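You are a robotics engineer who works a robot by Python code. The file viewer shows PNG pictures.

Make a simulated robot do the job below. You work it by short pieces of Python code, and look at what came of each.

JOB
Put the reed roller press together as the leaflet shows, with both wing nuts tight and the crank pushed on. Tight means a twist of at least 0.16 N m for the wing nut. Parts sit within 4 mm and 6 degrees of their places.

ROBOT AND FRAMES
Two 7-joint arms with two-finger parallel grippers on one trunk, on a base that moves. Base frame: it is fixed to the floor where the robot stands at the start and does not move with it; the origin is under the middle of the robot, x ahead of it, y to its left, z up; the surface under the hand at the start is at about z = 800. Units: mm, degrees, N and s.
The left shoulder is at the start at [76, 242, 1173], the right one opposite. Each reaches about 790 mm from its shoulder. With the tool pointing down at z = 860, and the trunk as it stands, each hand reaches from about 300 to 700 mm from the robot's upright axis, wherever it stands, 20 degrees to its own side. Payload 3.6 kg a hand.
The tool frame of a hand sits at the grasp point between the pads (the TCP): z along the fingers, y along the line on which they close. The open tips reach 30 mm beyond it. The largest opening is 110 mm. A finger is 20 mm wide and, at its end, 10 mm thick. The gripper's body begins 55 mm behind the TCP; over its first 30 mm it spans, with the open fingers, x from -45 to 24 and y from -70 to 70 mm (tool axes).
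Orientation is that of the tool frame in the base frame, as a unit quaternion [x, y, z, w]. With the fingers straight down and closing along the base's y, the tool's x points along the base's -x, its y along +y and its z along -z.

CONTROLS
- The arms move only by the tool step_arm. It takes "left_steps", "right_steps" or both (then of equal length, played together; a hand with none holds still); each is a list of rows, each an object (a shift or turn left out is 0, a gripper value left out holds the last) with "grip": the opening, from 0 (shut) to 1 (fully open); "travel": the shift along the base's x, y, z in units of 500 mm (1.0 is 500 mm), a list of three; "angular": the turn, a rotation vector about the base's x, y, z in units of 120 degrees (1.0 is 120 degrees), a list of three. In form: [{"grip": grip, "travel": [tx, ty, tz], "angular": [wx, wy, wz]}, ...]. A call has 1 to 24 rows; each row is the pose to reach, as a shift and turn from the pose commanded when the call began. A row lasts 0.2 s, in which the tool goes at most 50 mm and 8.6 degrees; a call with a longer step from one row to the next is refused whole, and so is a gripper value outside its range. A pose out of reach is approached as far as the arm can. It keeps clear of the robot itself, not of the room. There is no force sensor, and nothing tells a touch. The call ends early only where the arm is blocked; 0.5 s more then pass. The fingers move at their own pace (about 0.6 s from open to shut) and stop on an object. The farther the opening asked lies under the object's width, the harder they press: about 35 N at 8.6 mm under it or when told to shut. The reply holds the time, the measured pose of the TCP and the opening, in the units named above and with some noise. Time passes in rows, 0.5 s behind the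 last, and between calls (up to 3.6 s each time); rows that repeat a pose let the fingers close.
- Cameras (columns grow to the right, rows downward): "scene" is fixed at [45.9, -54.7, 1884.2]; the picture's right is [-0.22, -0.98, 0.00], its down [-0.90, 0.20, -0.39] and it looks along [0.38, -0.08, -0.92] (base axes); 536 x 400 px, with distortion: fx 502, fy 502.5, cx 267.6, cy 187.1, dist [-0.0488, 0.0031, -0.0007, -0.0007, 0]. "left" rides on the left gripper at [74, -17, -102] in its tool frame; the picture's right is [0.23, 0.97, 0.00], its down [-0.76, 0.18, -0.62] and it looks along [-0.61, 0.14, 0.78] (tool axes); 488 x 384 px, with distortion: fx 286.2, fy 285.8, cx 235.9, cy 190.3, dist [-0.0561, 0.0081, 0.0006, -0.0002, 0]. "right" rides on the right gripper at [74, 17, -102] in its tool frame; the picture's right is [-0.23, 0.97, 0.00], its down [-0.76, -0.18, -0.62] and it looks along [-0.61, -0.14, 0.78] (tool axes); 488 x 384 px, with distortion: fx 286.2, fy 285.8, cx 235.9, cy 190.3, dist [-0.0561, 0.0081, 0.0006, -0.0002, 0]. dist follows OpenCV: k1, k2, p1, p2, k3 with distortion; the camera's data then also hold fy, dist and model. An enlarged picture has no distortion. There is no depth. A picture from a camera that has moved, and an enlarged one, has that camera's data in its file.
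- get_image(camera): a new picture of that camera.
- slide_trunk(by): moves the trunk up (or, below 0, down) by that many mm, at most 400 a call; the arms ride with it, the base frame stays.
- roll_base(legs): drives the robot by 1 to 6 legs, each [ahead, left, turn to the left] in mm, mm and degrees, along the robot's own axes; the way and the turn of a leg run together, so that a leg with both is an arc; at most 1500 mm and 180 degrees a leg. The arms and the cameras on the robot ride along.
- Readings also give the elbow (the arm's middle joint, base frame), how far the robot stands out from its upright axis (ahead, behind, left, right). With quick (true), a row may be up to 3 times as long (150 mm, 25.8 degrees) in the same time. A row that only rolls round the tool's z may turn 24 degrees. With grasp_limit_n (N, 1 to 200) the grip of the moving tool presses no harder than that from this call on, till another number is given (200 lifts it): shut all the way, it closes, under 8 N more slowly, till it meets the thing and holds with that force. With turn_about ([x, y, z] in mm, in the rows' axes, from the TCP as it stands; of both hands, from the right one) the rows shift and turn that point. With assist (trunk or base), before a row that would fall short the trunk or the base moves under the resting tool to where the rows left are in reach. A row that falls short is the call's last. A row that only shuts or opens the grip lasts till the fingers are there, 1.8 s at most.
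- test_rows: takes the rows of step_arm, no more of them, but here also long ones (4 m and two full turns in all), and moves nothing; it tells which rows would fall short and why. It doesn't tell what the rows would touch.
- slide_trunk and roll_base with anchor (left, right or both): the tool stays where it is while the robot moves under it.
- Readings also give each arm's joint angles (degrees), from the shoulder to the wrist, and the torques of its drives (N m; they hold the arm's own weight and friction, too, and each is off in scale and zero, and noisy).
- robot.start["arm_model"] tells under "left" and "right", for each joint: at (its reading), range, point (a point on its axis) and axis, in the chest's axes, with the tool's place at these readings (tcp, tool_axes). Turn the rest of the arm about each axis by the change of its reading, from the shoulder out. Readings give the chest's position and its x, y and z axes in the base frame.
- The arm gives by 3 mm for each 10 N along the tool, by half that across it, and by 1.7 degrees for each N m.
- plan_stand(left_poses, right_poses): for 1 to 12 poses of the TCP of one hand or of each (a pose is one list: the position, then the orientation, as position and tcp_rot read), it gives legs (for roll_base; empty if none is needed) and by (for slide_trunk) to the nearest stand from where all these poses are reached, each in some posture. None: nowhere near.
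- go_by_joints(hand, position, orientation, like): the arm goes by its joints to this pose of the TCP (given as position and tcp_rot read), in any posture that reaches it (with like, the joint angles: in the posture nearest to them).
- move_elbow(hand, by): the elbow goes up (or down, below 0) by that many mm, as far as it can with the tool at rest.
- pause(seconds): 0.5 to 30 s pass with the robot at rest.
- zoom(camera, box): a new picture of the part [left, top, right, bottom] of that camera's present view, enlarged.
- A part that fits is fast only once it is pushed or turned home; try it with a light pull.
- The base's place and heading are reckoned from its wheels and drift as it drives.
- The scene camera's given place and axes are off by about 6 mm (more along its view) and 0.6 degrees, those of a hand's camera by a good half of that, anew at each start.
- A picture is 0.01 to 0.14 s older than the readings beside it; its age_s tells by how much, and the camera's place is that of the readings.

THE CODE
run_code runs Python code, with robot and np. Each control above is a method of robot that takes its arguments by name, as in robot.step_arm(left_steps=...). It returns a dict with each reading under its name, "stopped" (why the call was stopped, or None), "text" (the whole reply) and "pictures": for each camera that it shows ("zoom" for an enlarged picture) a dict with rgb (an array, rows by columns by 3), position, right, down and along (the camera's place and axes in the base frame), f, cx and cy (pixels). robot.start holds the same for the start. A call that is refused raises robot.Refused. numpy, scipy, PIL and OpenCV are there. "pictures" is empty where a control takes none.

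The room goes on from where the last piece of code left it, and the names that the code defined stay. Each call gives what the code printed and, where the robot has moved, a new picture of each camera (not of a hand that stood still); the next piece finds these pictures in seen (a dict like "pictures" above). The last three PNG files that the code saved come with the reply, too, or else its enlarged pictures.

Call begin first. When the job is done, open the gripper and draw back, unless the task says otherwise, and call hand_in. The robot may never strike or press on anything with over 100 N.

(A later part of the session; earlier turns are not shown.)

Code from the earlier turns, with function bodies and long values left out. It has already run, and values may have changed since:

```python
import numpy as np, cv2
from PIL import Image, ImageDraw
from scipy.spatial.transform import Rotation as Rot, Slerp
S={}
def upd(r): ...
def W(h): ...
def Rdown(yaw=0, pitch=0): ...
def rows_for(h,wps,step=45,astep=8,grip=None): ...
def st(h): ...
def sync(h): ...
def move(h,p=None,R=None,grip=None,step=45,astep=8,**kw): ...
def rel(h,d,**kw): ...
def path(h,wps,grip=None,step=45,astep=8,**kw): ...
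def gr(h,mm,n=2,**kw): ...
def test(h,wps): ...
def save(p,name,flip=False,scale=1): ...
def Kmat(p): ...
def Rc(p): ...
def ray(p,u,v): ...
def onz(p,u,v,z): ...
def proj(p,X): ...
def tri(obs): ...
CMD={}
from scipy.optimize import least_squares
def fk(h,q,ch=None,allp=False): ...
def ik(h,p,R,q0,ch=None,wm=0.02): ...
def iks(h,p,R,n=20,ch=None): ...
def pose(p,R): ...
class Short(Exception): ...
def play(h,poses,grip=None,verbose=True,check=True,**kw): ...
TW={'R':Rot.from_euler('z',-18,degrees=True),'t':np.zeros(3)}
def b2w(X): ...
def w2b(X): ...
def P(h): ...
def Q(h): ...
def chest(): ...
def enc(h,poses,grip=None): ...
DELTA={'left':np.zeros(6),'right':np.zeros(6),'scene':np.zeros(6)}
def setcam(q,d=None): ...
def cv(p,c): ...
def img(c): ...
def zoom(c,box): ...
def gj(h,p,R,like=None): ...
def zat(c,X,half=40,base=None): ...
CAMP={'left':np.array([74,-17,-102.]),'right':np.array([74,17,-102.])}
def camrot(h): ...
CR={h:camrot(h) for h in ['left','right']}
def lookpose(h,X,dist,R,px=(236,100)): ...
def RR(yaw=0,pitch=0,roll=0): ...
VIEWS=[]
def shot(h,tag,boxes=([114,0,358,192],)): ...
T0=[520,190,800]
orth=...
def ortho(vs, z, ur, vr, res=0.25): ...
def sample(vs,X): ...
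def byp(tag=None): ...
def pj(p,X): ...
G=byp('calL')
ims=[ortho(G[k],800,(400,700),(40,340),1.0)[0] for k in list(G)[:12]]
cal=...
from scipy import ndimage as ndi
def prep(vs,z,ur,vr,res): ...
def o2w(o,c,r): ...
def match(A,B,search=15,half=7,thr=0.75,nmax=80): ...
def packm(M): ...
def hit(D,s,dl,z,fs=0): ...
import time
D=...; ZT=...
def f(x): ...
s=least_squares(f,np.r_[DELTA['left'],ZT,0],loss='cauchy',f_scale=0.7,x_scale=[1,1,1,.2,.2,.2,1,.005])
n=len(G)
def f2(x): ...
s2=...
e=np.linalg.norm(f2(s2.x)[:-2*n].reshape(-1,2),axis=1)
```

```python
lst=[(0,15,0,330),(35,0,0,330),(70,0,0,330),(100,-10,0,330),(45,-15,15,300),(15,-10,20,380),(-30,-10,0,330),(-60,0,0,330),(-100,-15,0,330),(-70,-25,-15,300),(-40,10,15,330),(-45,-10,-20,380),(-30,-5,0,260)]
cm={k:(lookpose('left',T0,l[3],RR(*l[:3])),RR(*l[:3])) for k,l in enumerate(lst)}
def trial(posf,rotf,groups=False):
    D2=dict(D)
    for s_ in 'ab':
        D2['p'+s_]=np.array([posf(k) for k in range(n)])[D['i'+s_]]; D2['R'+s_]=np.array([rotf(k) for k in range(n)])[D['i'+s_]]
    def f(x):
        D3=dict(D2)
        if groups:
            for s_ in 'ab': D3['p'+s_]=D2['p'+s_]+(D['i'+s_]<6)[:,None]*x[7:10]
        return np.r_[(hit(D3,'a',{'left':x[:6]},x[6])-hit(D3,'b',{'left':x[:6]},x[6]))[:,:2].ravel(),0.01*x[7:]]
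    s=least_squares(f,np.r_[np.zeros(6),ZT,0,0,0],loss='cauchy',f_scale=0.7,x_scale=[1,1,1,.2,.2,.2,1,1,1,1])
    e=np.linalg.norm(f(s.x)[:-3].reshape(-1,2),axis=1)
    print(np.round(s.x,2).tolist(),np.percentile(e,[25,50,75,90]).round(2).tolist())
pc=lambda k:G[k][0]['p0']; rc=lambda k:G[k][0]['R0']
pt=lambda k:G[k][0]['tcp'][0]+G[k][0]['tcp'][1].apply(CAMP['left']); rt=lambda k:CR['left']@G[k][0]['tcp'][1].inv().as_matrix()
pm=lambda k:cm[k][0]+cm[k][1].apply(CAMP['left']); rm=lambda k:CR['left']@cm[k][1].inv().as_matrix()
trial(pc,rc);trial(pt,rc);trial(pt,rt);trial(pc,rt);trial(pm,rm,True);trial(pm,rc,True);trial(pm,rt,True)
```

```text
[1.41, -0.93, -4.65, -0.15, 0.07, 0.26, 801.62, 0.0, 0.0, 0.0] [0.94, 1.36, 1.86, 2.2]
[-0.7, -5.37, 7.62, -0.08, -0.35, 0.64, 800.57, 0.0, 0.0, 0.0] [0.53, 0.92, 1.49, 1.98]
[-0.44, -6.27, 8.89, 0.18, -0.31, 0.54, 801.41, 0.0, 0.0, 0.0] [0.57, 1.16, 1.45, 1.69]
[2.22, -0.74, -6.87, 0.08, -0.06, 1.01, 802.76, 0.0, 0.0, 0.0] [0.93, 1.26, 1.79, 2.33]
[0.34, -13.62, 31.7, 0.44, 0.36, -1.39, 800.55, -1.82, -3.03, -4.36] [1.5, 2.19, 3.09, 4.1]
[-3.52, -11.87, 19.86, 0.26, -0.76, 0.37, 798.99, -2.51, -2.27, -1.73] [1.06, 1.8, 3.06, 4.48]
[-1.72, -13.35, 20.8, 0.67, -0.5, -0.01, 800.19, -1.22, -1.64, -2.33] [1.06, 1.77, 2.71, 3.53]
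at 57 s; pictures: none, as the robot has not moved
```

```python
def probe():
    z=zoom('left',[200,80,300,160]); return z
z0=probe(); g0=cv2.cvtColor(z0['rgb'],cv2.COLOR_RGB2GRAY).astype(np.float32)
def shift(z):
    g=cv2.cvtColor(z['rgb'],cv2.COLOR_RGB2GRAY).astype(np.float32)
    Wm=np.eye(2,3,dtype=np.float32); (dx,dy),_=cv2.phaseCorrelate(g0,g); Wm[:,2]=dx,dy
    _,Wm=cv2.findTransformECC(g0,g,Wm,cv2.MOTION_AFFINE)
    c=np.array([244,192,1.]);c2=Wm@c
    return np.round(onz(z0,244,192,801)-onz(z0,c2[0],c2[1],801),2).tolist()
for d in [(0,0,0),(0,0,0),(0,0,0),(1,0,0),(1,0,0),(-1,0,0),(-1,0,0),(0,1,0),(0,1,0),(0,-1,0),(0,-1,0),'p','p']:
    if d=='p': upd(robot.pause(seconds=1))
    else: rel('left',d,verbose=False)
    z=probe(); print(d,'tcp-cmd',P('left')-CMD['left'][0],'tcp',P('left'),'cam',z['p0'],'seen',shift(z),np.array(S['left_joint angles']))
```

```text
(0, 0, 0) tcp-cmd [ 0.7 -2.9  1.1] tcp [515.2 185.7 942.9] cam [ 450.8  203.2 1051.3] seen [-0.07, -0.03, 0.0] [  96.3   58.8  -94.1   88.7 -125.5  107.3  146.2]
(0, 0, 0) tcp-cmd [ 0.7 -2.9  1.2] tcp [515.2 185.7 943. ] cam [ 450.8  203.2 1051.3] seen [-0.02, -0.05, 0.0] [  96.3   58.8  -94.1   88.7 -125.5  107.3  146.2]
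(0, 0, 0) tcp-cmd [ 0.7 -2.9  1.2] tcp [515.2 185.7 943. ] cam [ 450.8  203.2 1051.3] seen [0.01, -0.08, 0.0] [  96.3   58.8  -94.1   88.7 -125.5  107.3  146.2]
(1, 0, 0) tcp-cmd [ 0.6 -2.6  1.4] tcp [516.2 186.  943.2] cam [ 452.5  203.4 1052. ] seen [1.15, 1.01, 0.0] [  96.2   58.7  -94.1   88.2 -125.5  107.3  145.9]
(1, 0, 0) tcp-cmd [ 1.1 -1.1  0.3] tcp [517.6 187.4 942.1] cam [ 454.   205.5 1049.7] seen [2.52, 2.07, 0.0] [  96.1   58.5  -94.1   87.7 -125.5  107.1  145.6]
(-1, 0, 0) tcp-cmd [ 0.9 -0.5 -0.8] tcp [516.5 188.1 941. ] cam [ 453.2  206.4 1049.3] seen [1.14, 2.97, 0.0] [  96.    58.7  -94.1   87.9 -125.5  106.9  145.8]
(-1, 0, 0) tcp-cmd [ 1.5 -1.3  0.4] tcp [516.1 187.2 942.2] cam [ 450.9  205.6 1051. ] seen [-0.67, 2.41, 0.0] [  96.    59.   -94.1   88.5 -125.6  107.   146.1]
(0, 1, 0) tcp-cmd [ 0.6 -2.4 -1.3] tcp [515.2 187.2 940.5] cam [ 450.9  206.6 1050. ] seen [-0.48, 3.33, 0.0] [  95.9   59.   -94.1   88.3 -125.5  107.   145.8]
(0, 1, 0) tcp-cmd [ 0.6  0.2 -0.5] tcp [515.2 190.7 941.3] cam [ 449.8  209.7 1049.6] seen [-1.24, 5.33, 0.0] [  96.    59.3  -94.1   88.3 -125.5  107.   145.6]
(0, -1, 0) tcp-cmd [1.3 0.4 0.8] tcp [515.8 190.  942.6] cam [ 451.   208.8 1050.3] seen [-0.75, 4.88, 0.0] [  96.1   59.1  -94.1   88.3 -125.5  107.1  145.6]
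(0, -1, 0) tcp-cmd [ 0.6 -1.1  0.1] tcp [515.2 187.5 941.9] cam [ 450.4  206.5 1051.3] seen [-0.64, 3.7, 0.0] [  96.1   59.1  -94.    88.5 -125.6  107.2  145.8]
p tcp-cmd [ 0.7 -1.2  0.1] tcp [515.2 187.4 941.9] cam [ 450.4  206.5 1051.3] seen [-0.57, 3.26, 0.0] [  96.1   59.1  -94.    88.5 -125.6  107.2  145.8]
p tcp-cmd [ 0.6 -1.1  0.1] tcp [515.2 187.5 941.9] cam [ 450.4  206.6 1051.3] seen [-0.58, 3.28, 0.0] [  96.1   59.1  -94.    88.5 -125.6  107.2  145.8]
at 64 s; pictures: scene, 179_zoom.png, 181_zoom.png, 183_zoom.png
```

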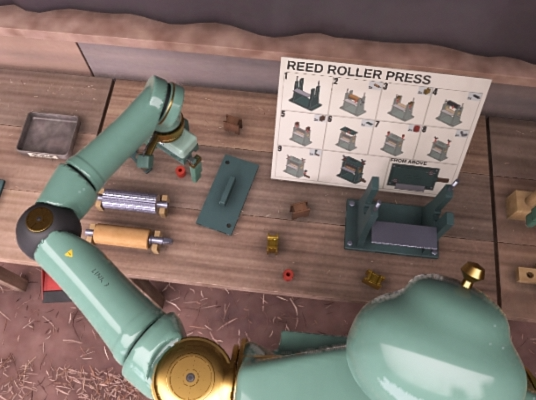

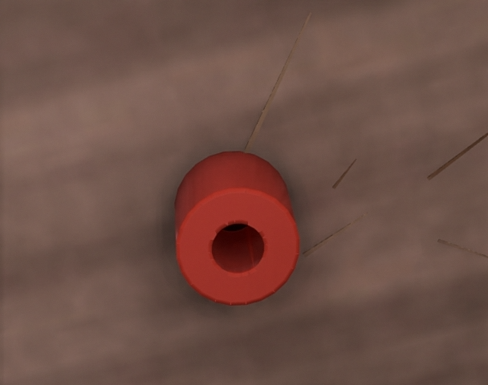

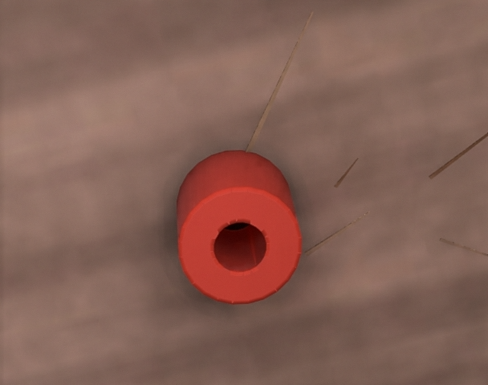

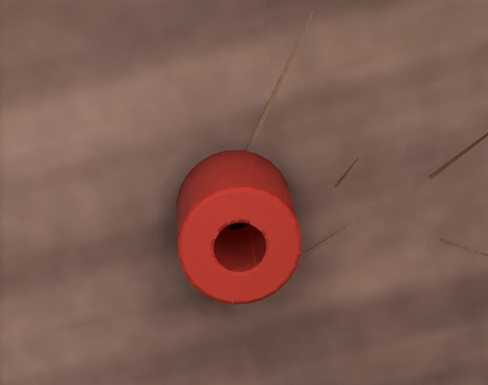

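```python
move('left',[480,150,1020],RR(-30,-10))
def tooltie(p):
    q=dict(p); h=p['cam']; q['p0']=CAMP[h].copy(); q['R0']=CRN[h].copy(); return setcam(q)
# nominal tool->camera rotation from the mount (mean over views)
CRN={'left':Rot.from_matrix([v['R0']@v['tcp'][1].as_matrix() for v in VIEWS]).mean().as_matrix()}
print(np.round(CRN['left'],4).tolist())
Mx=np.diag([1,-1,1.]); CRN['right']=np.diag([-1,1,1.])@CRN['left']@Mx; print(np.round(CRN['right'],4).tolist(),np.round(CR['right'],4).tolist())
FV={'left':[],'right':[]}
for w in [110,60,20,0]:
    gr('left',w,n=4,verbose=False); upd(robot.pause(seconds=0.5)); b=tooltie(img('left'))
    row=[]
    for sgn in (1,-1):
        u,v=proj(b,[0,sgn*(W('left')/2+4),22])[0]
        z=tooltie(zoom('left',[u-40,v-32,u+40,v+32])); z['sgn']=sgn; FV['left'].append(z)
    print(W('left'))
Image.fromarray(np.vstack([np.hstack([z['rgb'] for z in FV['left'][i:i+2]]) for i in (0,2)])).save('a.png')
Image.fromarray(np.vstack([np.hstack([z['rgb'] for z in FV['left'][i:i+2]]) for i in (4,6)])).save('b.png')
```

```text
left pos [ 478.   149.5 1018.3] err [-2.  -0.5 -1.7] rot err [ 0.4 -0.3 -0.3] w 110.3 J [ 107.5   58.4  -96.    98.4 -127.9  125.1  146.9]
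[[0.2274, 0.9738, 0.0001], [-0.7616, 0.1779, -0.6232], [-0.6069, 0.1416, 0.782]]
[[-0.2274, 0.9738, -0.0001], [-0.7616, -0.1779, -0.6232], [-0.6069, -0.1416, 0.782]] [[-0.2271, 0.9739, -0.001], [-0.761, -0.1781, -0.6239], [-0.6077, -0.141, 0.7815]]
110.3
60.1
20.3
0.0
at 72 s; pictures: scene, left, a.png, b.png
```

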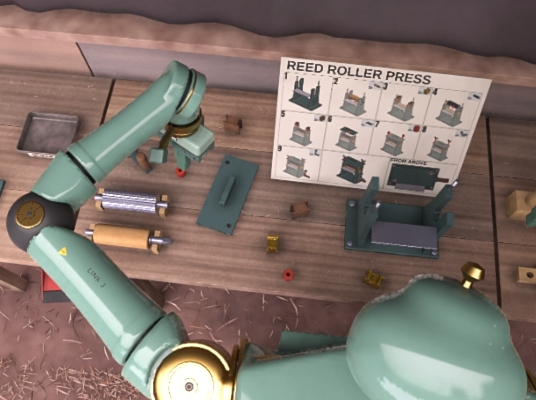

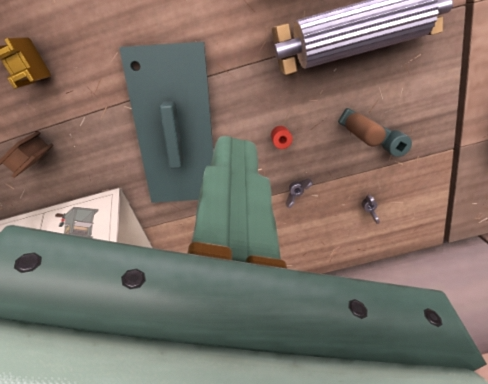

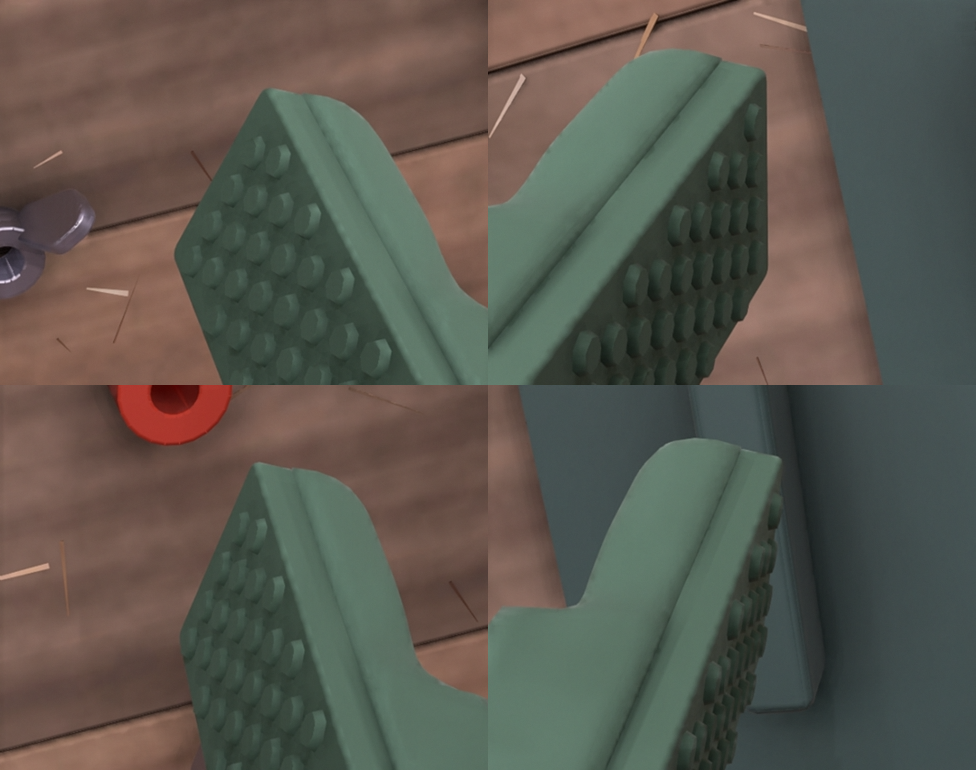

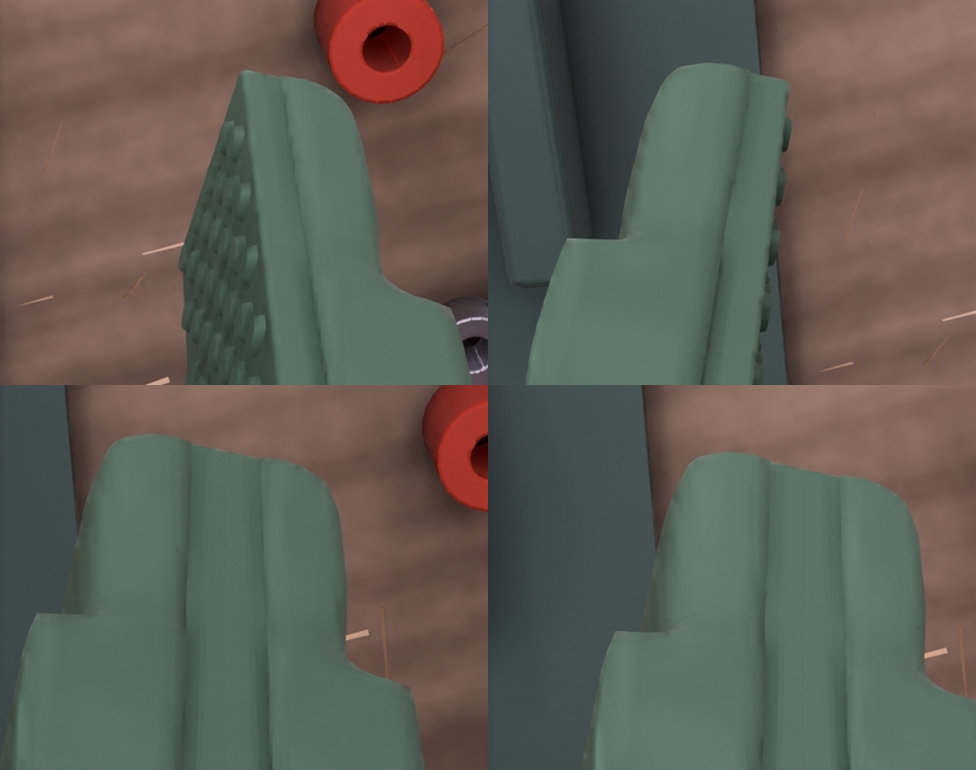

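```python
FO={'left':[(0,10,267,88),(0,-10,174,254),(1,10,278,70),(1,-10,279,272),(2,10,254,76),(2,-10,180,253),(3,10,295,73),(4,10,243,69),(5,10,301,80)]}
def fres(h,d,xs=1.,zt=30):
    out=[]
    for i,x,u,v in FO[h]:
        q=setcam(dict(FV[h][i]),d); out+=list(pj(q,[x*xs,q['sgn']*q['w']/2,zt])[0]-[u,v])
    return np.array(out)
s=least_squares(lambda d:np.r_[fres('left',d)/2,d[3:]/0.35,d[:3]/4],np.zeros(6)); print(np.round(s.x,2).tolist(),fres('left',s.x))
def basepose(v):
    h=v['cam'];p,R=v['tcp']; Rt=CRN[h]@R.inv().as_matrix()
    Rm=Rot.from_matrix([v['R0'],Rt]).mean().as_matrix(); Rtool=Rm.T@CRN[h]
    return 0.5*(v['p0']+p+Rtool@CAMP[h]),Rm
BP=[basepose(G[k][0]) for k in range(n)]
def ba(x,useF=True):
    d=x[:6];z=x[6];o=x[7:].reshape(n,6)
    ps=np.array([BP[k][0]+o[k,:3] for k in range(n)]);Rs=np.array([BP[k][1] for k in range(n)])@Rot.from_rotvec(np.radians(o[:,3:])).as_matrix()
    D2=dict(D)
    for s_ in 'ab': D2['p'+s_]=ps[D['i'+s_]];D2['R'+s_]=Rs[D['i'+s_]]
    r=(hit(D2,'a',{'left':d},z)-hit(D2,'b',{'left':d},z))[:,:2]
    ba.e=np.linalg.norm(r,axis=1)
    r=r/0.3; r=r/np.sqrt(1+(r**2).sum(1,keepdims=True))*0.8
    return np.r_[r.ravel(),(o/np.array([.6,.6,.6,.1,.1,.1])).ravel(),d[3:]/0.4,d[:3]/5,fres('left',d)/2 if useF else []]
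for uf in (False,True):
    x0=np.r_[DELTA['left'],801,np.zeros(6*n)] if not uf else s3.x
    s3=least_squares(ba,x0,args=(uf,),x_scale='jac',max_nfev=60); ba(s3.x)
    print(np.round(s3.x[:7],2).tolist(),np.percentile(ba.e,[25,50,75,90]).round(2).tolist(),fres('left',s3.x[:6]))
print(np.round(s3.x[7:].reshape(n,6),2).tolist())
```

```text
[2.03, -6.4, 3.76, 0.58, 0.35, 0.48] [ 3.4 -2.8 -0.4  4.  -2.1 -2.8  0.1  6.7 -1.9 -2.6 -5.9  2.7  4.4 -1.3
 -6.2 -3.4  7.9  0.4]
[1.04, -4.35, 1.12, 0.12, -0.03, 0.43, 801.69] [0.06, 0.09, 0.15, 0.28] [ -9.3  -9.4 -10.5  -4.3  11.7  -5.7  11.3   1.3  -8.7  -8.4 -11.2  -5.
  12.2  -5.   -8.2  -8.5  10.9  -4. ]
[1.12, -5.27, 3.89, 0.13, 0.02, 0.39, 801.34] [0.06, 0.09, 0.15, 0.28] [ 2.4 -3.1 -1.1  4.6 -1.8 -3.3 -0.8  7.5 -1.9 -2.8 -6.1  3.4  5.2 -1.6
 -5.6 -3.5  8.7  0.3]
[[-0.17, 0.07, 0.07, -0.02, 0.03, -0.06], [-0.58, 0.07, -0.01, 0.03, -0.04, -0.01], [0.45, 0.16, 0.45, -0.04, 0.03, 0.04], [0.17, -0.04, -0.43, 0.04, 0.02, 0.01], [-0.02, -0.25, 0.44, -0.01, -0.01, 0.01], [-0.26, -0.15, -0.34, -0.02, -0.02, 0.05], [-0.23, 0.02, -0.36, -0.04, -0.04, -0.05], [0.33, -0.24, -0.16, -0.04, 0.01, 0.0], [-0.25, 0.2, 0.29, -0.01, -0.01, -0.01], [0.01, -0.05, -0.12, 0.02, -0.04, -0.03], [0.19, 0.09, -0.25, 0.02, -0.04, 0.01], [0.22, 0.19, -0.44, -0.07, 0.01, 0.04], [0.13, -0.07, 0.88, 0.04, 0.06, -0.06]]
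at 72 s; pictures: none, as the robot has not moved
```

```python
DELTA['left']=s3.x[:6].copy(); ZT=801.4
def cv(p,c):
    q=dict(p); q['cam']=c
    q['p0']=b2w(p['position']); q['R0']=Rc(p)@TW['R'].as_matrix()
    if c!='scene':
        q['tcp']=(P(c),Q(c)); q['w']=W(c); q['J']=list(S[c+'_joint angles']); q['raw']=(q['p0'],q['R0'])
        q['p0'],q['R0']=basepose(q)
    return setcam(q)
def toolpose(v):
    Rt=v['R0'].T@CRN[v['cam']]; return v['p0']-Rt@CAMP[v['cam']],Rot.from_matrix(Rt)
for k in range(n):
    o=s3.x[7:].reshape(n,6)[k]
    for v in G[k]:
        v['p0']=BP[k][0]+o[:3]; v['R0']=BP[k][1]@Rot.from_rotvec(np.radians(o[3:])).as_matrix(); setcam(v)
gr('left',110,verbose=False)
FC=[441,-283,900]
R=RR(-70,10);p=lookpose('left',FC,380,R);print(p)
move('left',[400,50,1100],RR(-50,0))
move('left',p,R); upd(robot.pause(seconds=0.5)); f1=img('left'); save(f1,'a.png',flip=True,scale=2)
```

```text
[ 393.6 -192.7 1139.1]
left pos [ 400.3   50.6 1099.6] err [ 0.3  0.6 -0.4] rot err [ 0.2 -0.3 -0.5] w 109.5 J [ 112.8   58.2  -83.3  122.2 -119.1  126.9  151.7]
left pos [ 391.3 -192.8 1140.9] err [-2.3 -0.1  1.8] rot err [ 0.4 -0.2 -0.3] w 109.5 J [ 109.6   18.   -74.4  108.3 -117.4  117.5  164.3]
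at 76 s; pictures: scene, left, a.png
```

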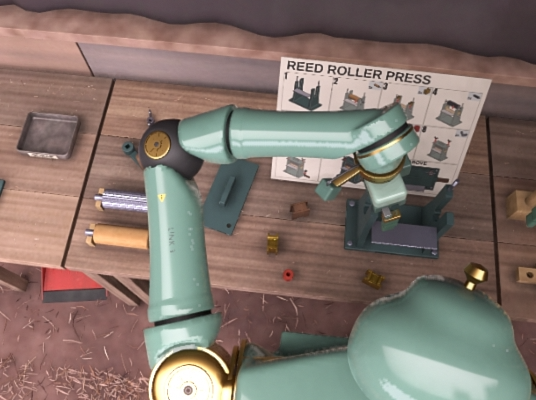

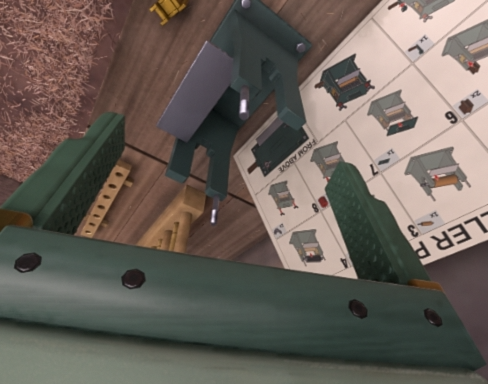

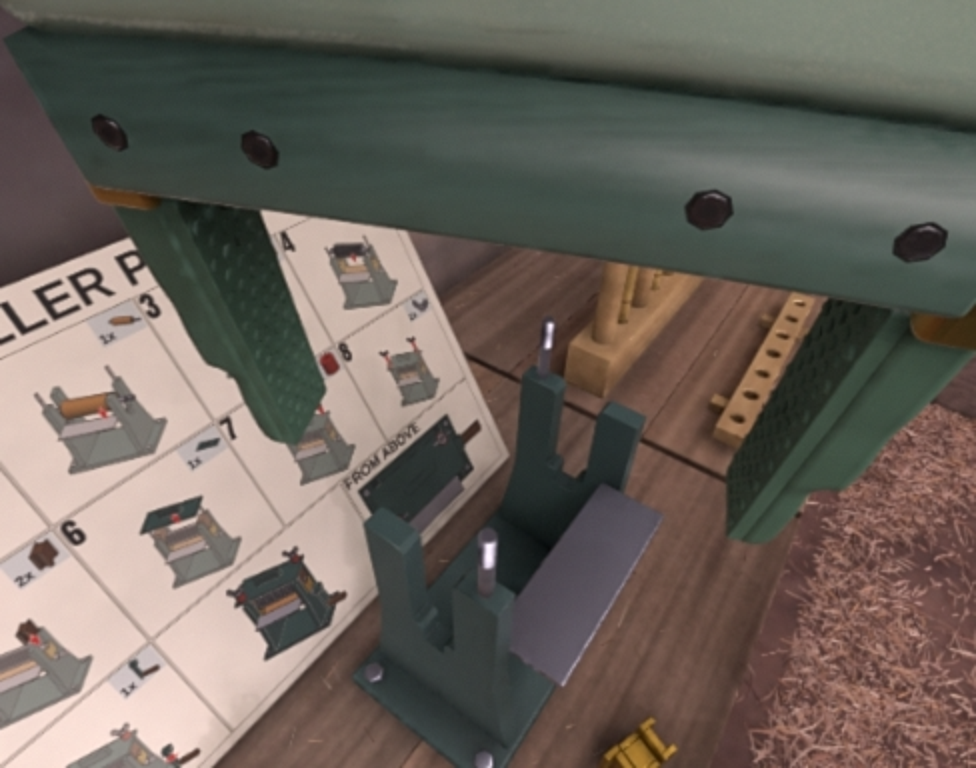

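```python
I={}
I['f1']=zoom('left',[170,0,330,126]); I['f1b']=zoom('left',[150,115,290,225])
save(I['f1'],'a.png',scale=2);save(I['f1b'],'b.png',scale=2)
R=RR(-10,8);p=lookpose('left',[441,-270,900],370,R);print(p)
try:
    move('left',p,R)
except Short as e:
    print(e); 
upd(robot.pause(seconds=0.5)); f2=img('left'); save(f2,'c.png',scale=2)
```

```text
[ 352.2 -267.4 1133.7]
left hand would fall short: row 5, 6, 7, 8 (row 5: joint 5, 7 at its end (1 is at the shoulder); short by 10.0 mm and 6.0 degrees; another posture of the arm reaches the last pose; with assist the robot looks for a place from which the rows are in reach)
at 77 s; pictures: scene, a.png, b.png, c.png
```

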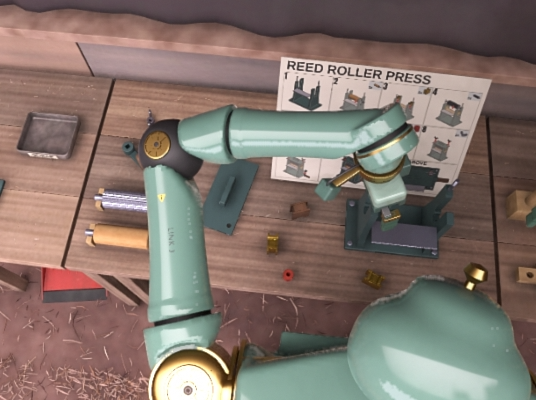

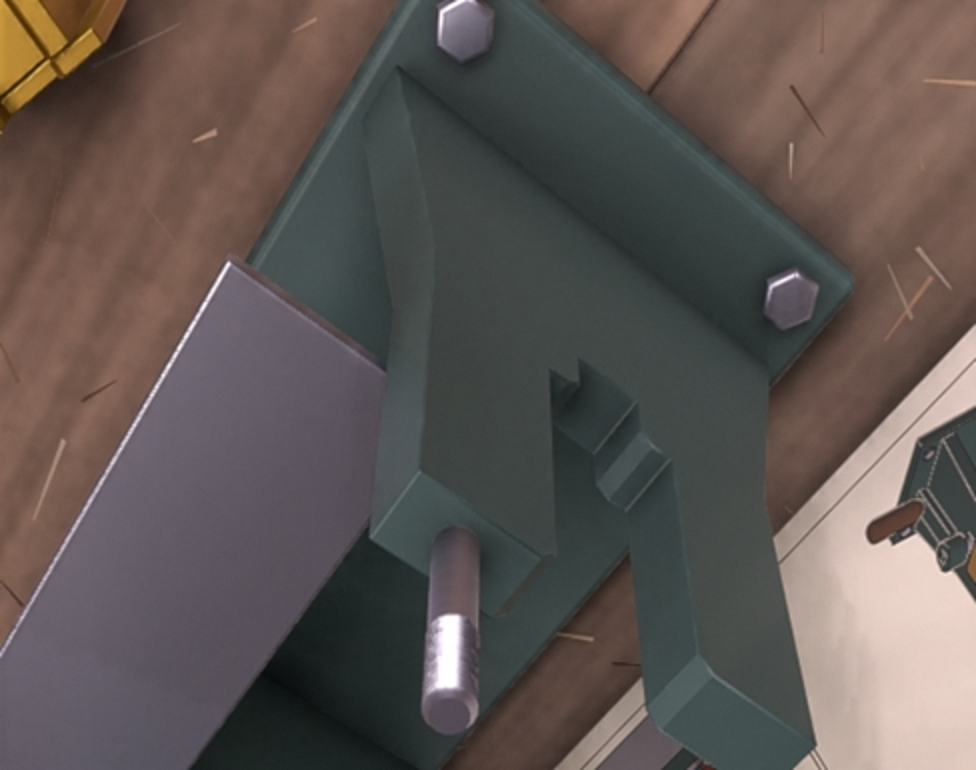

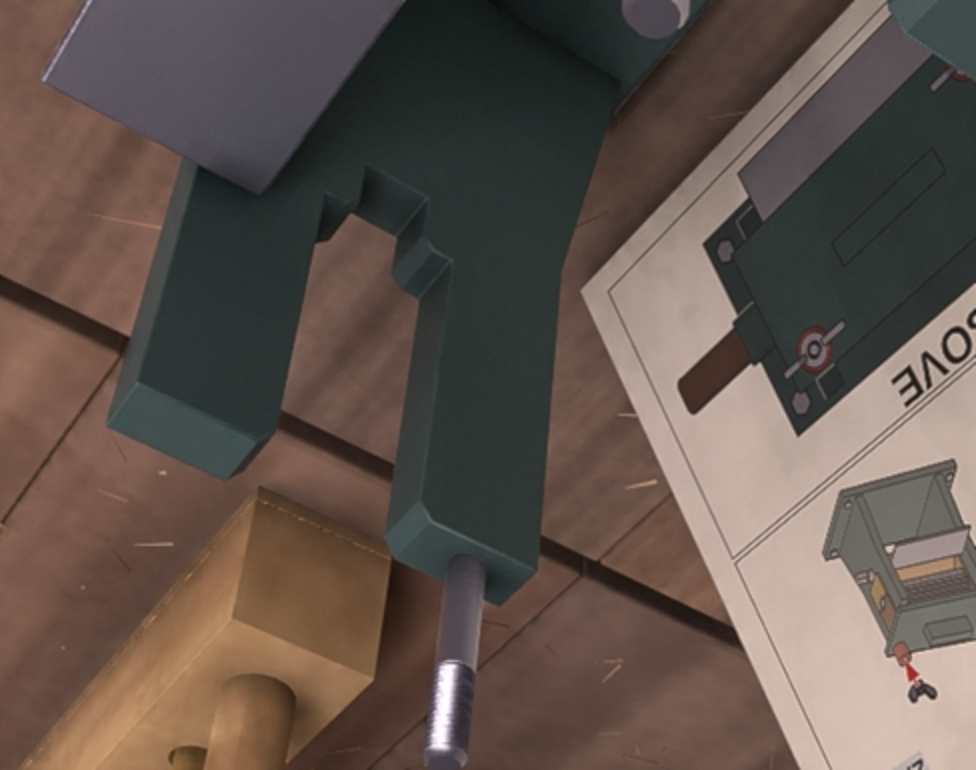

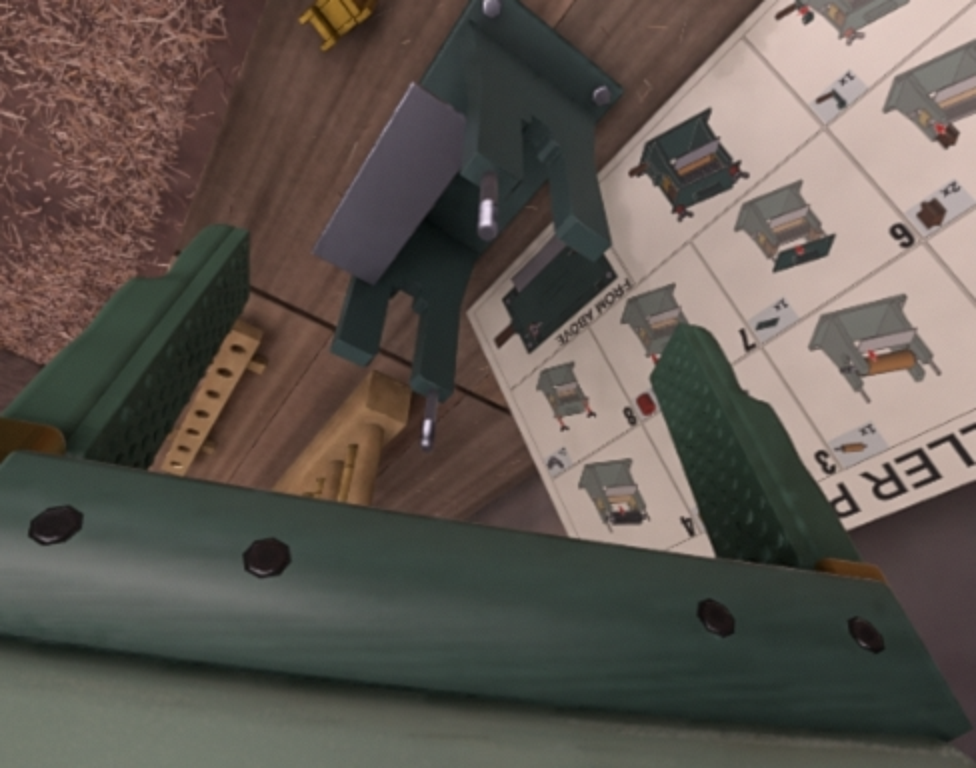

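```python
for nm,R,X,d in [('f2',RR(-75,-22),[441,-262,900],360),('f3',RR(-135,5),[441,-270,910],350)]:
    p=lookpose('left',X,d,R);print(p)
    try:
        move('left',p,R); upd(robot.pause(seconds=0.5)); I[nm]=zoom('left',[114,0,358,192]); save(I[nm],nm+'.png',scale=2)
        for j,Xz in enumerate([[441,-212,940],[441,-350,940]]): I[nm+'z%d'%j]=zat('left',Xz,60)
    except Short as e: print(e)
```

```text
[ 439.8 -304.1 1136.4]
left hand would fall short: row 5 (row 5: joint 2 at its end (1 is at the shoulder); short by 7.0 mm and 2.0 degrees; no clear posture reaches the last pose from here; it does with the base 100.0 mm ahead and 0.0 to the left; it does with the tool turned by [-1.0, -14.0, -6.0] degrees about the base axes; with assist the robot looks for a place from which the rows are in reach)
[ 480.5 -214.7 1130. ]
left pos [ 480.8 -215.  1130.8] err [ 0.3 -0.3  0.8] rot err [-0.3 -0.1 -0.2] w 109.5 J [ 116.4    7.7  -89.6   77.  -107.1  115.3   78.2]
at 80 s; pictures: scene, left, f3.png
```

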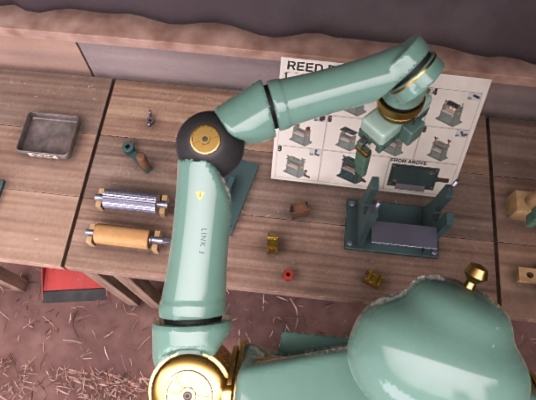

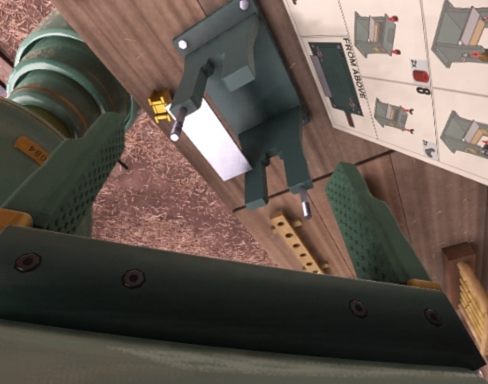

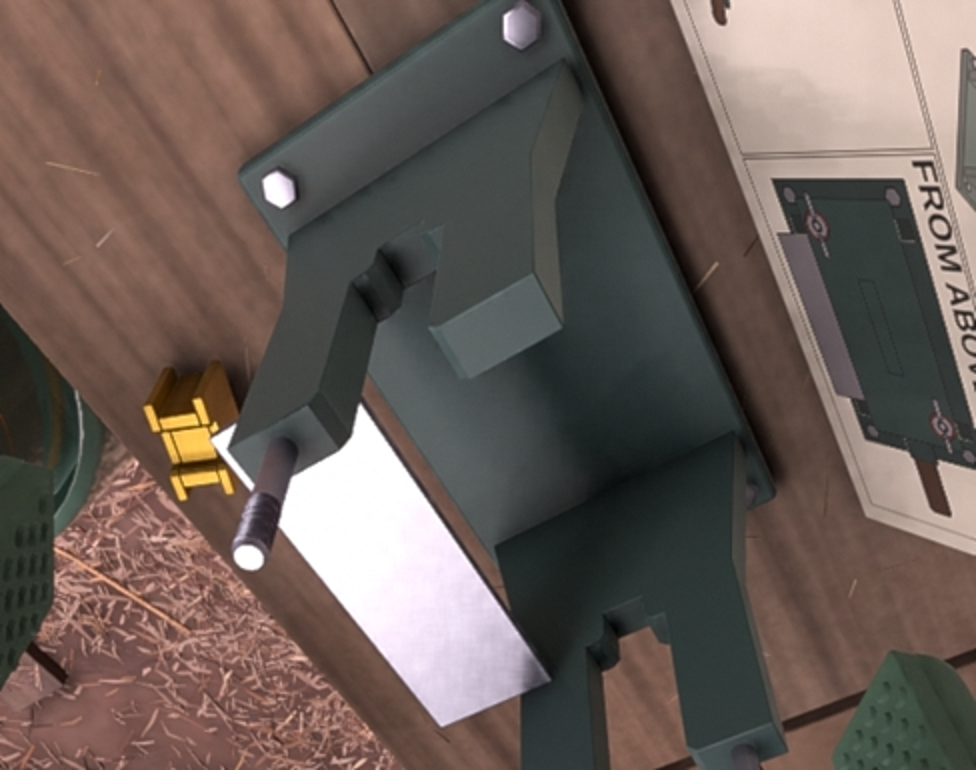

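```python
I['f3z0']=zoom('left',[150,20,310,146]); I['f3z1']=zoom('left',[205,110,345,220])
save(I['f3z0'],'a.png',scale=2);save(I['f3z1'],'b.png',scale=2)
```

```text
at 80 s; pictures: a.png, b.png
```

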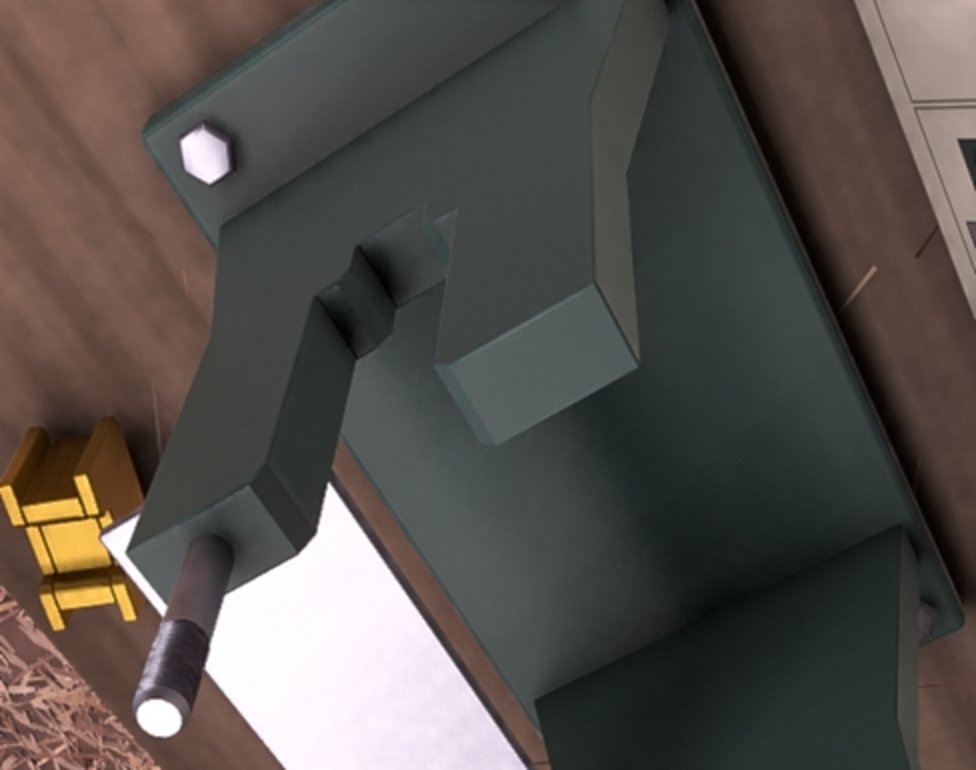

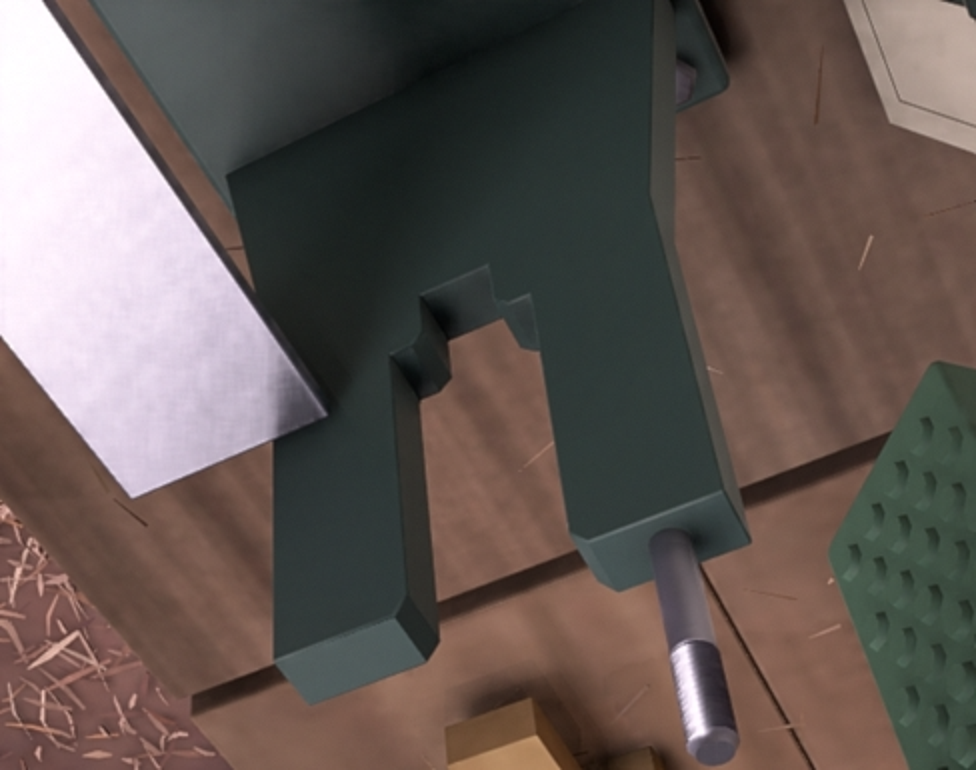

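```python
def h2(x,s=2): return (x+0.5)/s-0.5
def T2(*a,s=2):
    obs=[(I[n] if isinstance(n,str) else n,h2(u,s),h2(v,s)) for n,u,v in a]; return tri(obs)
L={'studL':((449,712),(160,717)),'Lfront out front':((419,470),(128,552)),'Lfront out ch':((545,558),(250,485)),'Lrear out rear':((816,745),(596,282)),'Lrear out ch':((712,675),(451,364)),'Lrear ch bot':((698,654),(435,366)),'Lnotch f':((580,358),(359,246)),'Lnotch r':((638,403),(426,203)),'Lsh f':((550,369),(317,296)),'Lsh r':((671,460),(457,210)),'boltFL':((465,30),(205,154)),'Lrear in ch':((662,730),(493,444))}
for k,(a,b) in L.items(): print(k,*T2(('f1',*a),('f3z0',*b)))
Rr={'studR':((445,765),(712,746)),'Rfront in front':((137,382),(275,660)),'Rfront out front':((107,425),(310,705)),'Rfront in ch':((260,441),(397,617)),'Rrear in rear':((537,570),(723,490)),'Rrear out rear':((499,605),(751,542)),'Rrear in ch':((431,519),(587,540)),'Rnotch f':((366,166),(421,295)),'Rnotch r':((427,198),(488,265)),'Rsh f':((326,192),(390,354)),'Rsh r':((452,262),(530,294)),'tray fr':((42,80),(133,497)),'tray rr':((260,193),(328,414))}
for k,(a,b) in Rr.items(): print(k,*T2(('f1b',*a),('f3z1',*b)))
print('leaf BR',*T2(('f1b',581,291),('f3z1',890,124)))
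```

```text
studL [ 415.6 -224.  1024.8] [0.15, 0.15]
Lfront out front [ 404.4 -217.2  978.9] [0.02, 0.02]
Lfront out ch [ 428.2 -217.7  980.2] [0.24, 0.24]
Lrear out rear [ 487.2 -219.6  979.2] [0.02, 0.02]
Lrear out ch [ 463.7 -219.   979.2] [0.21, 0.21]
Lrear ch bot [ 460.7 -218.8  976. ] [0.04, 0.04]
Lnotch f [ 438.5 -218.   894.1] [0.21, 0.21]
Lnotch r [ 453.2 -218.4  894. ] [0.05, 0.05]
Lsh f [ 431.  -217.8  908.7] [0.1, 0.1]
Lsh r [ 460.6 -218.8  908.7] [0.09, 0.09]
boltFL [ 399.6 -202.2  817.7] [0.09, 0.09]
Lrear in ch [ 462.9 -231.3  980.8] [0.01, 0.01]
studR [ 470.7 -370.  1025.3] [0.53, 0.53]
Rfront in front [ 399.7 -362.4  979.1] [0.02, 0.02]
Rfront out front [ 399.4 -375.2  979.5] [0.14, 0.14]
Rfront in ch [ 423.6 -363.1  979.5] [0.2, 0.2]
Rrear in rear [ 482.5 -364.5  979.4] [0.03, 0.03]
Rrear out rear [ 482.1 -378.   979.1] [0.01, 0.01]
Rrear in ch [ 459.  -363.8  979. ] [0.0, 0.0]
Rnotch f [ 433.7 -363.2  893.4] [0.12, 0.12]
Rnotch r [ 448.5 -363.7  893.1] [0.05, 0.05]
Rsh f [ 426.1 -362.7  908.1] [0.04, 0.04]
Rsh r [ 456.1 -363.5  908.6] [0.14, 0.14]
tray fr [ 367.3 -360.5  919.1] [0.02, 0.02]
tray rr [ 412.6 -361.2  919.7] [0.15, 0.15]
leaf BR [ 526.8 -433.5  807.6] [0.16, 0.16]
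at 80 s; pictures: none, as the robot has not moved
```

```python
def rebase(Rn,tn,views=()):
    # old W point = Rn*new + tn
    TW['t']=TW['t']+TW['R'].apply(tn); TW['R']=TW['R']*Rn
    for h in CMD: CMD[h]=(Rn.inv().apply(CMD[h][0]-tn),Rn.inv()*CMD[h][1])
    for v in views:
        v['p0']=Rn.inv().apply(v['p0']-tn); v['R0']=v['R0']@Rn.as_matrix(); setcam(v)
        if 'tcp' in v: v['tcp']=(Rn.inv().apply(v['tcp'][0]-tn),Rn.inv()*v['tcp'][1])
Rn=Rot.from_euler('z',-1.8,degrees=True);tn=np.array([443.2,-297.3,0])
rebase(Rn,tn,VIEWS+list(I.values())+[f1])
old={'rollerW':(363,306),'rollerS':(449,316),'crank':(569,331),'wn2':(677,315),'wn1':(612,219),'red2':(538,214),'plate':(488,97),'brown2':(676,109),'brown1':(467,-71),'brass1':(382,-19),'red1':(316,-58),'brass2':(324,-241)}
for k,x in old.items(): print(k,Rn.inv().apply(np.r_[x,0]-tn))
print('base',b2w(np.r_[S['robot x, y, heading'][:2],0]))
print('leaf', *T2(('f1b',581,291),('f3z1',890,124)))
# leaflet: more points
move('left',[0,300,1120],RR(-100,0))
R=RR(-90,-15);p=lookpose('left',[-90,590,830],300,R);print(p)
move('left',p,R); upd(robot.pause(seconds=0.5)); I['r1']=zoom('left',[114,0,358,192]); save(I['r1'],'a.png',scale=2)
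```

```text
rollerW [-99.1 600.5   0. ]
rollerS [-13.5 613.2   0. ]
crank [106.  631.9   0. ]
wn2 [214.5 619.3   0. ]
wn1 [152.5 521.3   0. ]
red2 [ 78.7 514.    0. ]
plate [ 32.4 395.5   0. ]
brown2 [219.9 413.4   0. ]
brown1 [ 16.7 226.9   0. ]
brass1 [-69.9 276.2   0. ]
red1 [-134.7  235.2    0. ]
brass2 [-120.9   52.5    0. ]
base [-448.3   92.5    0. ]
leaf [  87.9 -133.5  807.6] [0.16, 0.16]
left pos [   3.4  301.3 1119.7] err [ 3.4  1.3 -0.3] rot err [-0.1 -0.3 -0.4] w 109.5 J [ 119.1   45.3  -92.6  107.5 -113.4  119.6  101.2]
[ -97.2  573.1 1010. ]
left pos [ -94.5  574.5 1010.4] err [2.7 1.4 0.4] rot err [-0.1 -0.1 -0.6] w 109.5 J [ 119.6   91.1 -108.5  122.6 -145.   123.6   75.8]
at 83 s; pictures: scene, left, a.png
```

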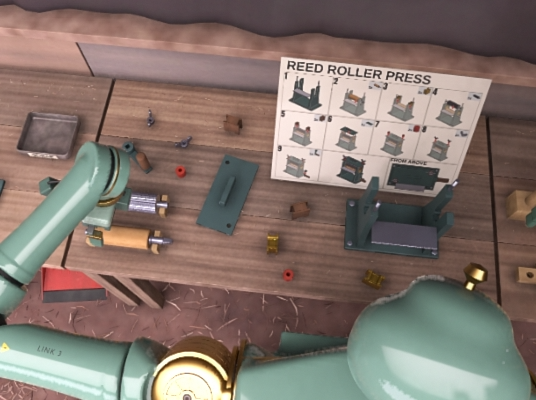

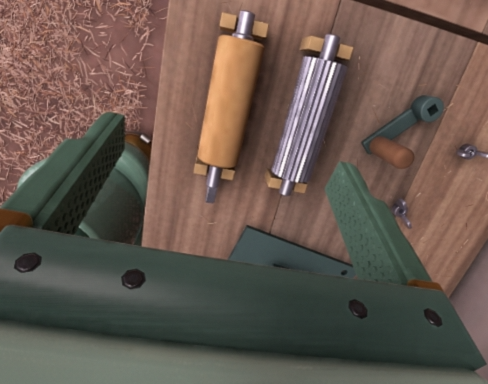

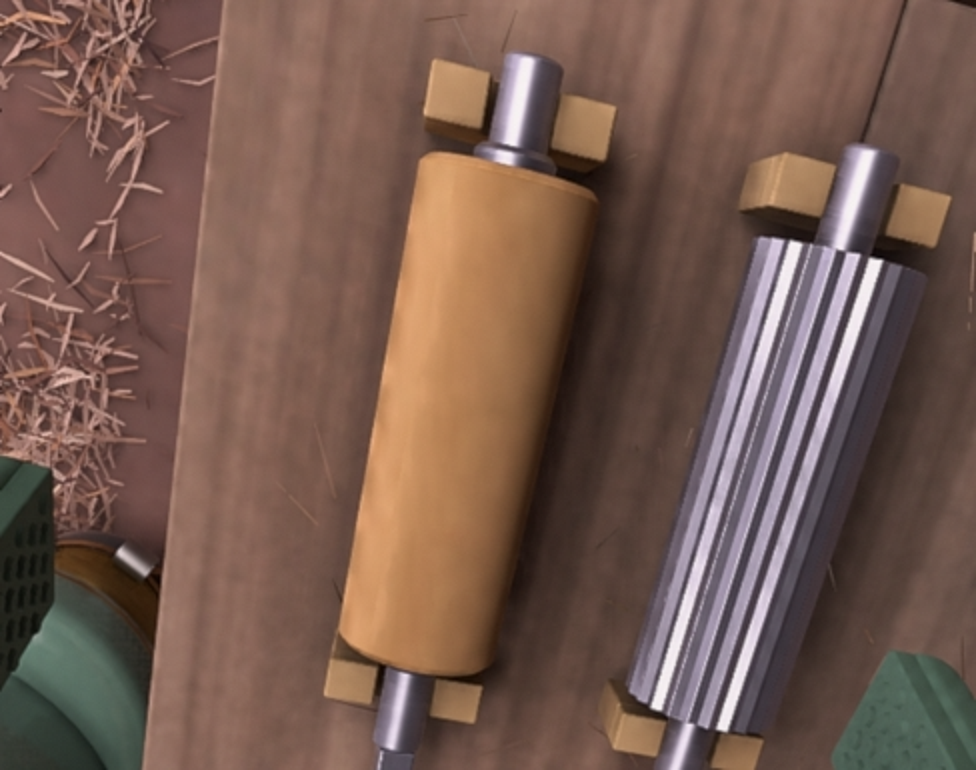

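```python
I['r1b']=zoom('left',[170,130,310,240])
R=RR(-15,-18);p=lookpose('left',[-70,585,830],320,R);print(p)
try:
    move('left',p,R); upd(robot.pause(seconds=0.5)); I['r2']=zoom('left',[114,0,358,192]); save(I['r2'],'a.png',scale=2)
    I['r2a']=zat('left',[-95,660,830],45);I['r2b']=zat('left',[-95,510,830],45)
    save(I['r2a'],'b.png',scale=2);save(I['r2b'],'c.png',scale=2)
except Short as e: print(e)
```

```text
[ -47.7  569.9 1028.8]
left pos [ -47.1  569.5 1029.2] err [ 0.5 -0.4  0.4] rot err [ 0.1 -0.1 -0.3] w 109.5 J [ 111.4   73.8 -101.8   95.7 -137.7  138.6  132.8]
at 86 s; pictures: scene, left, a.png, b.png, c.png
```

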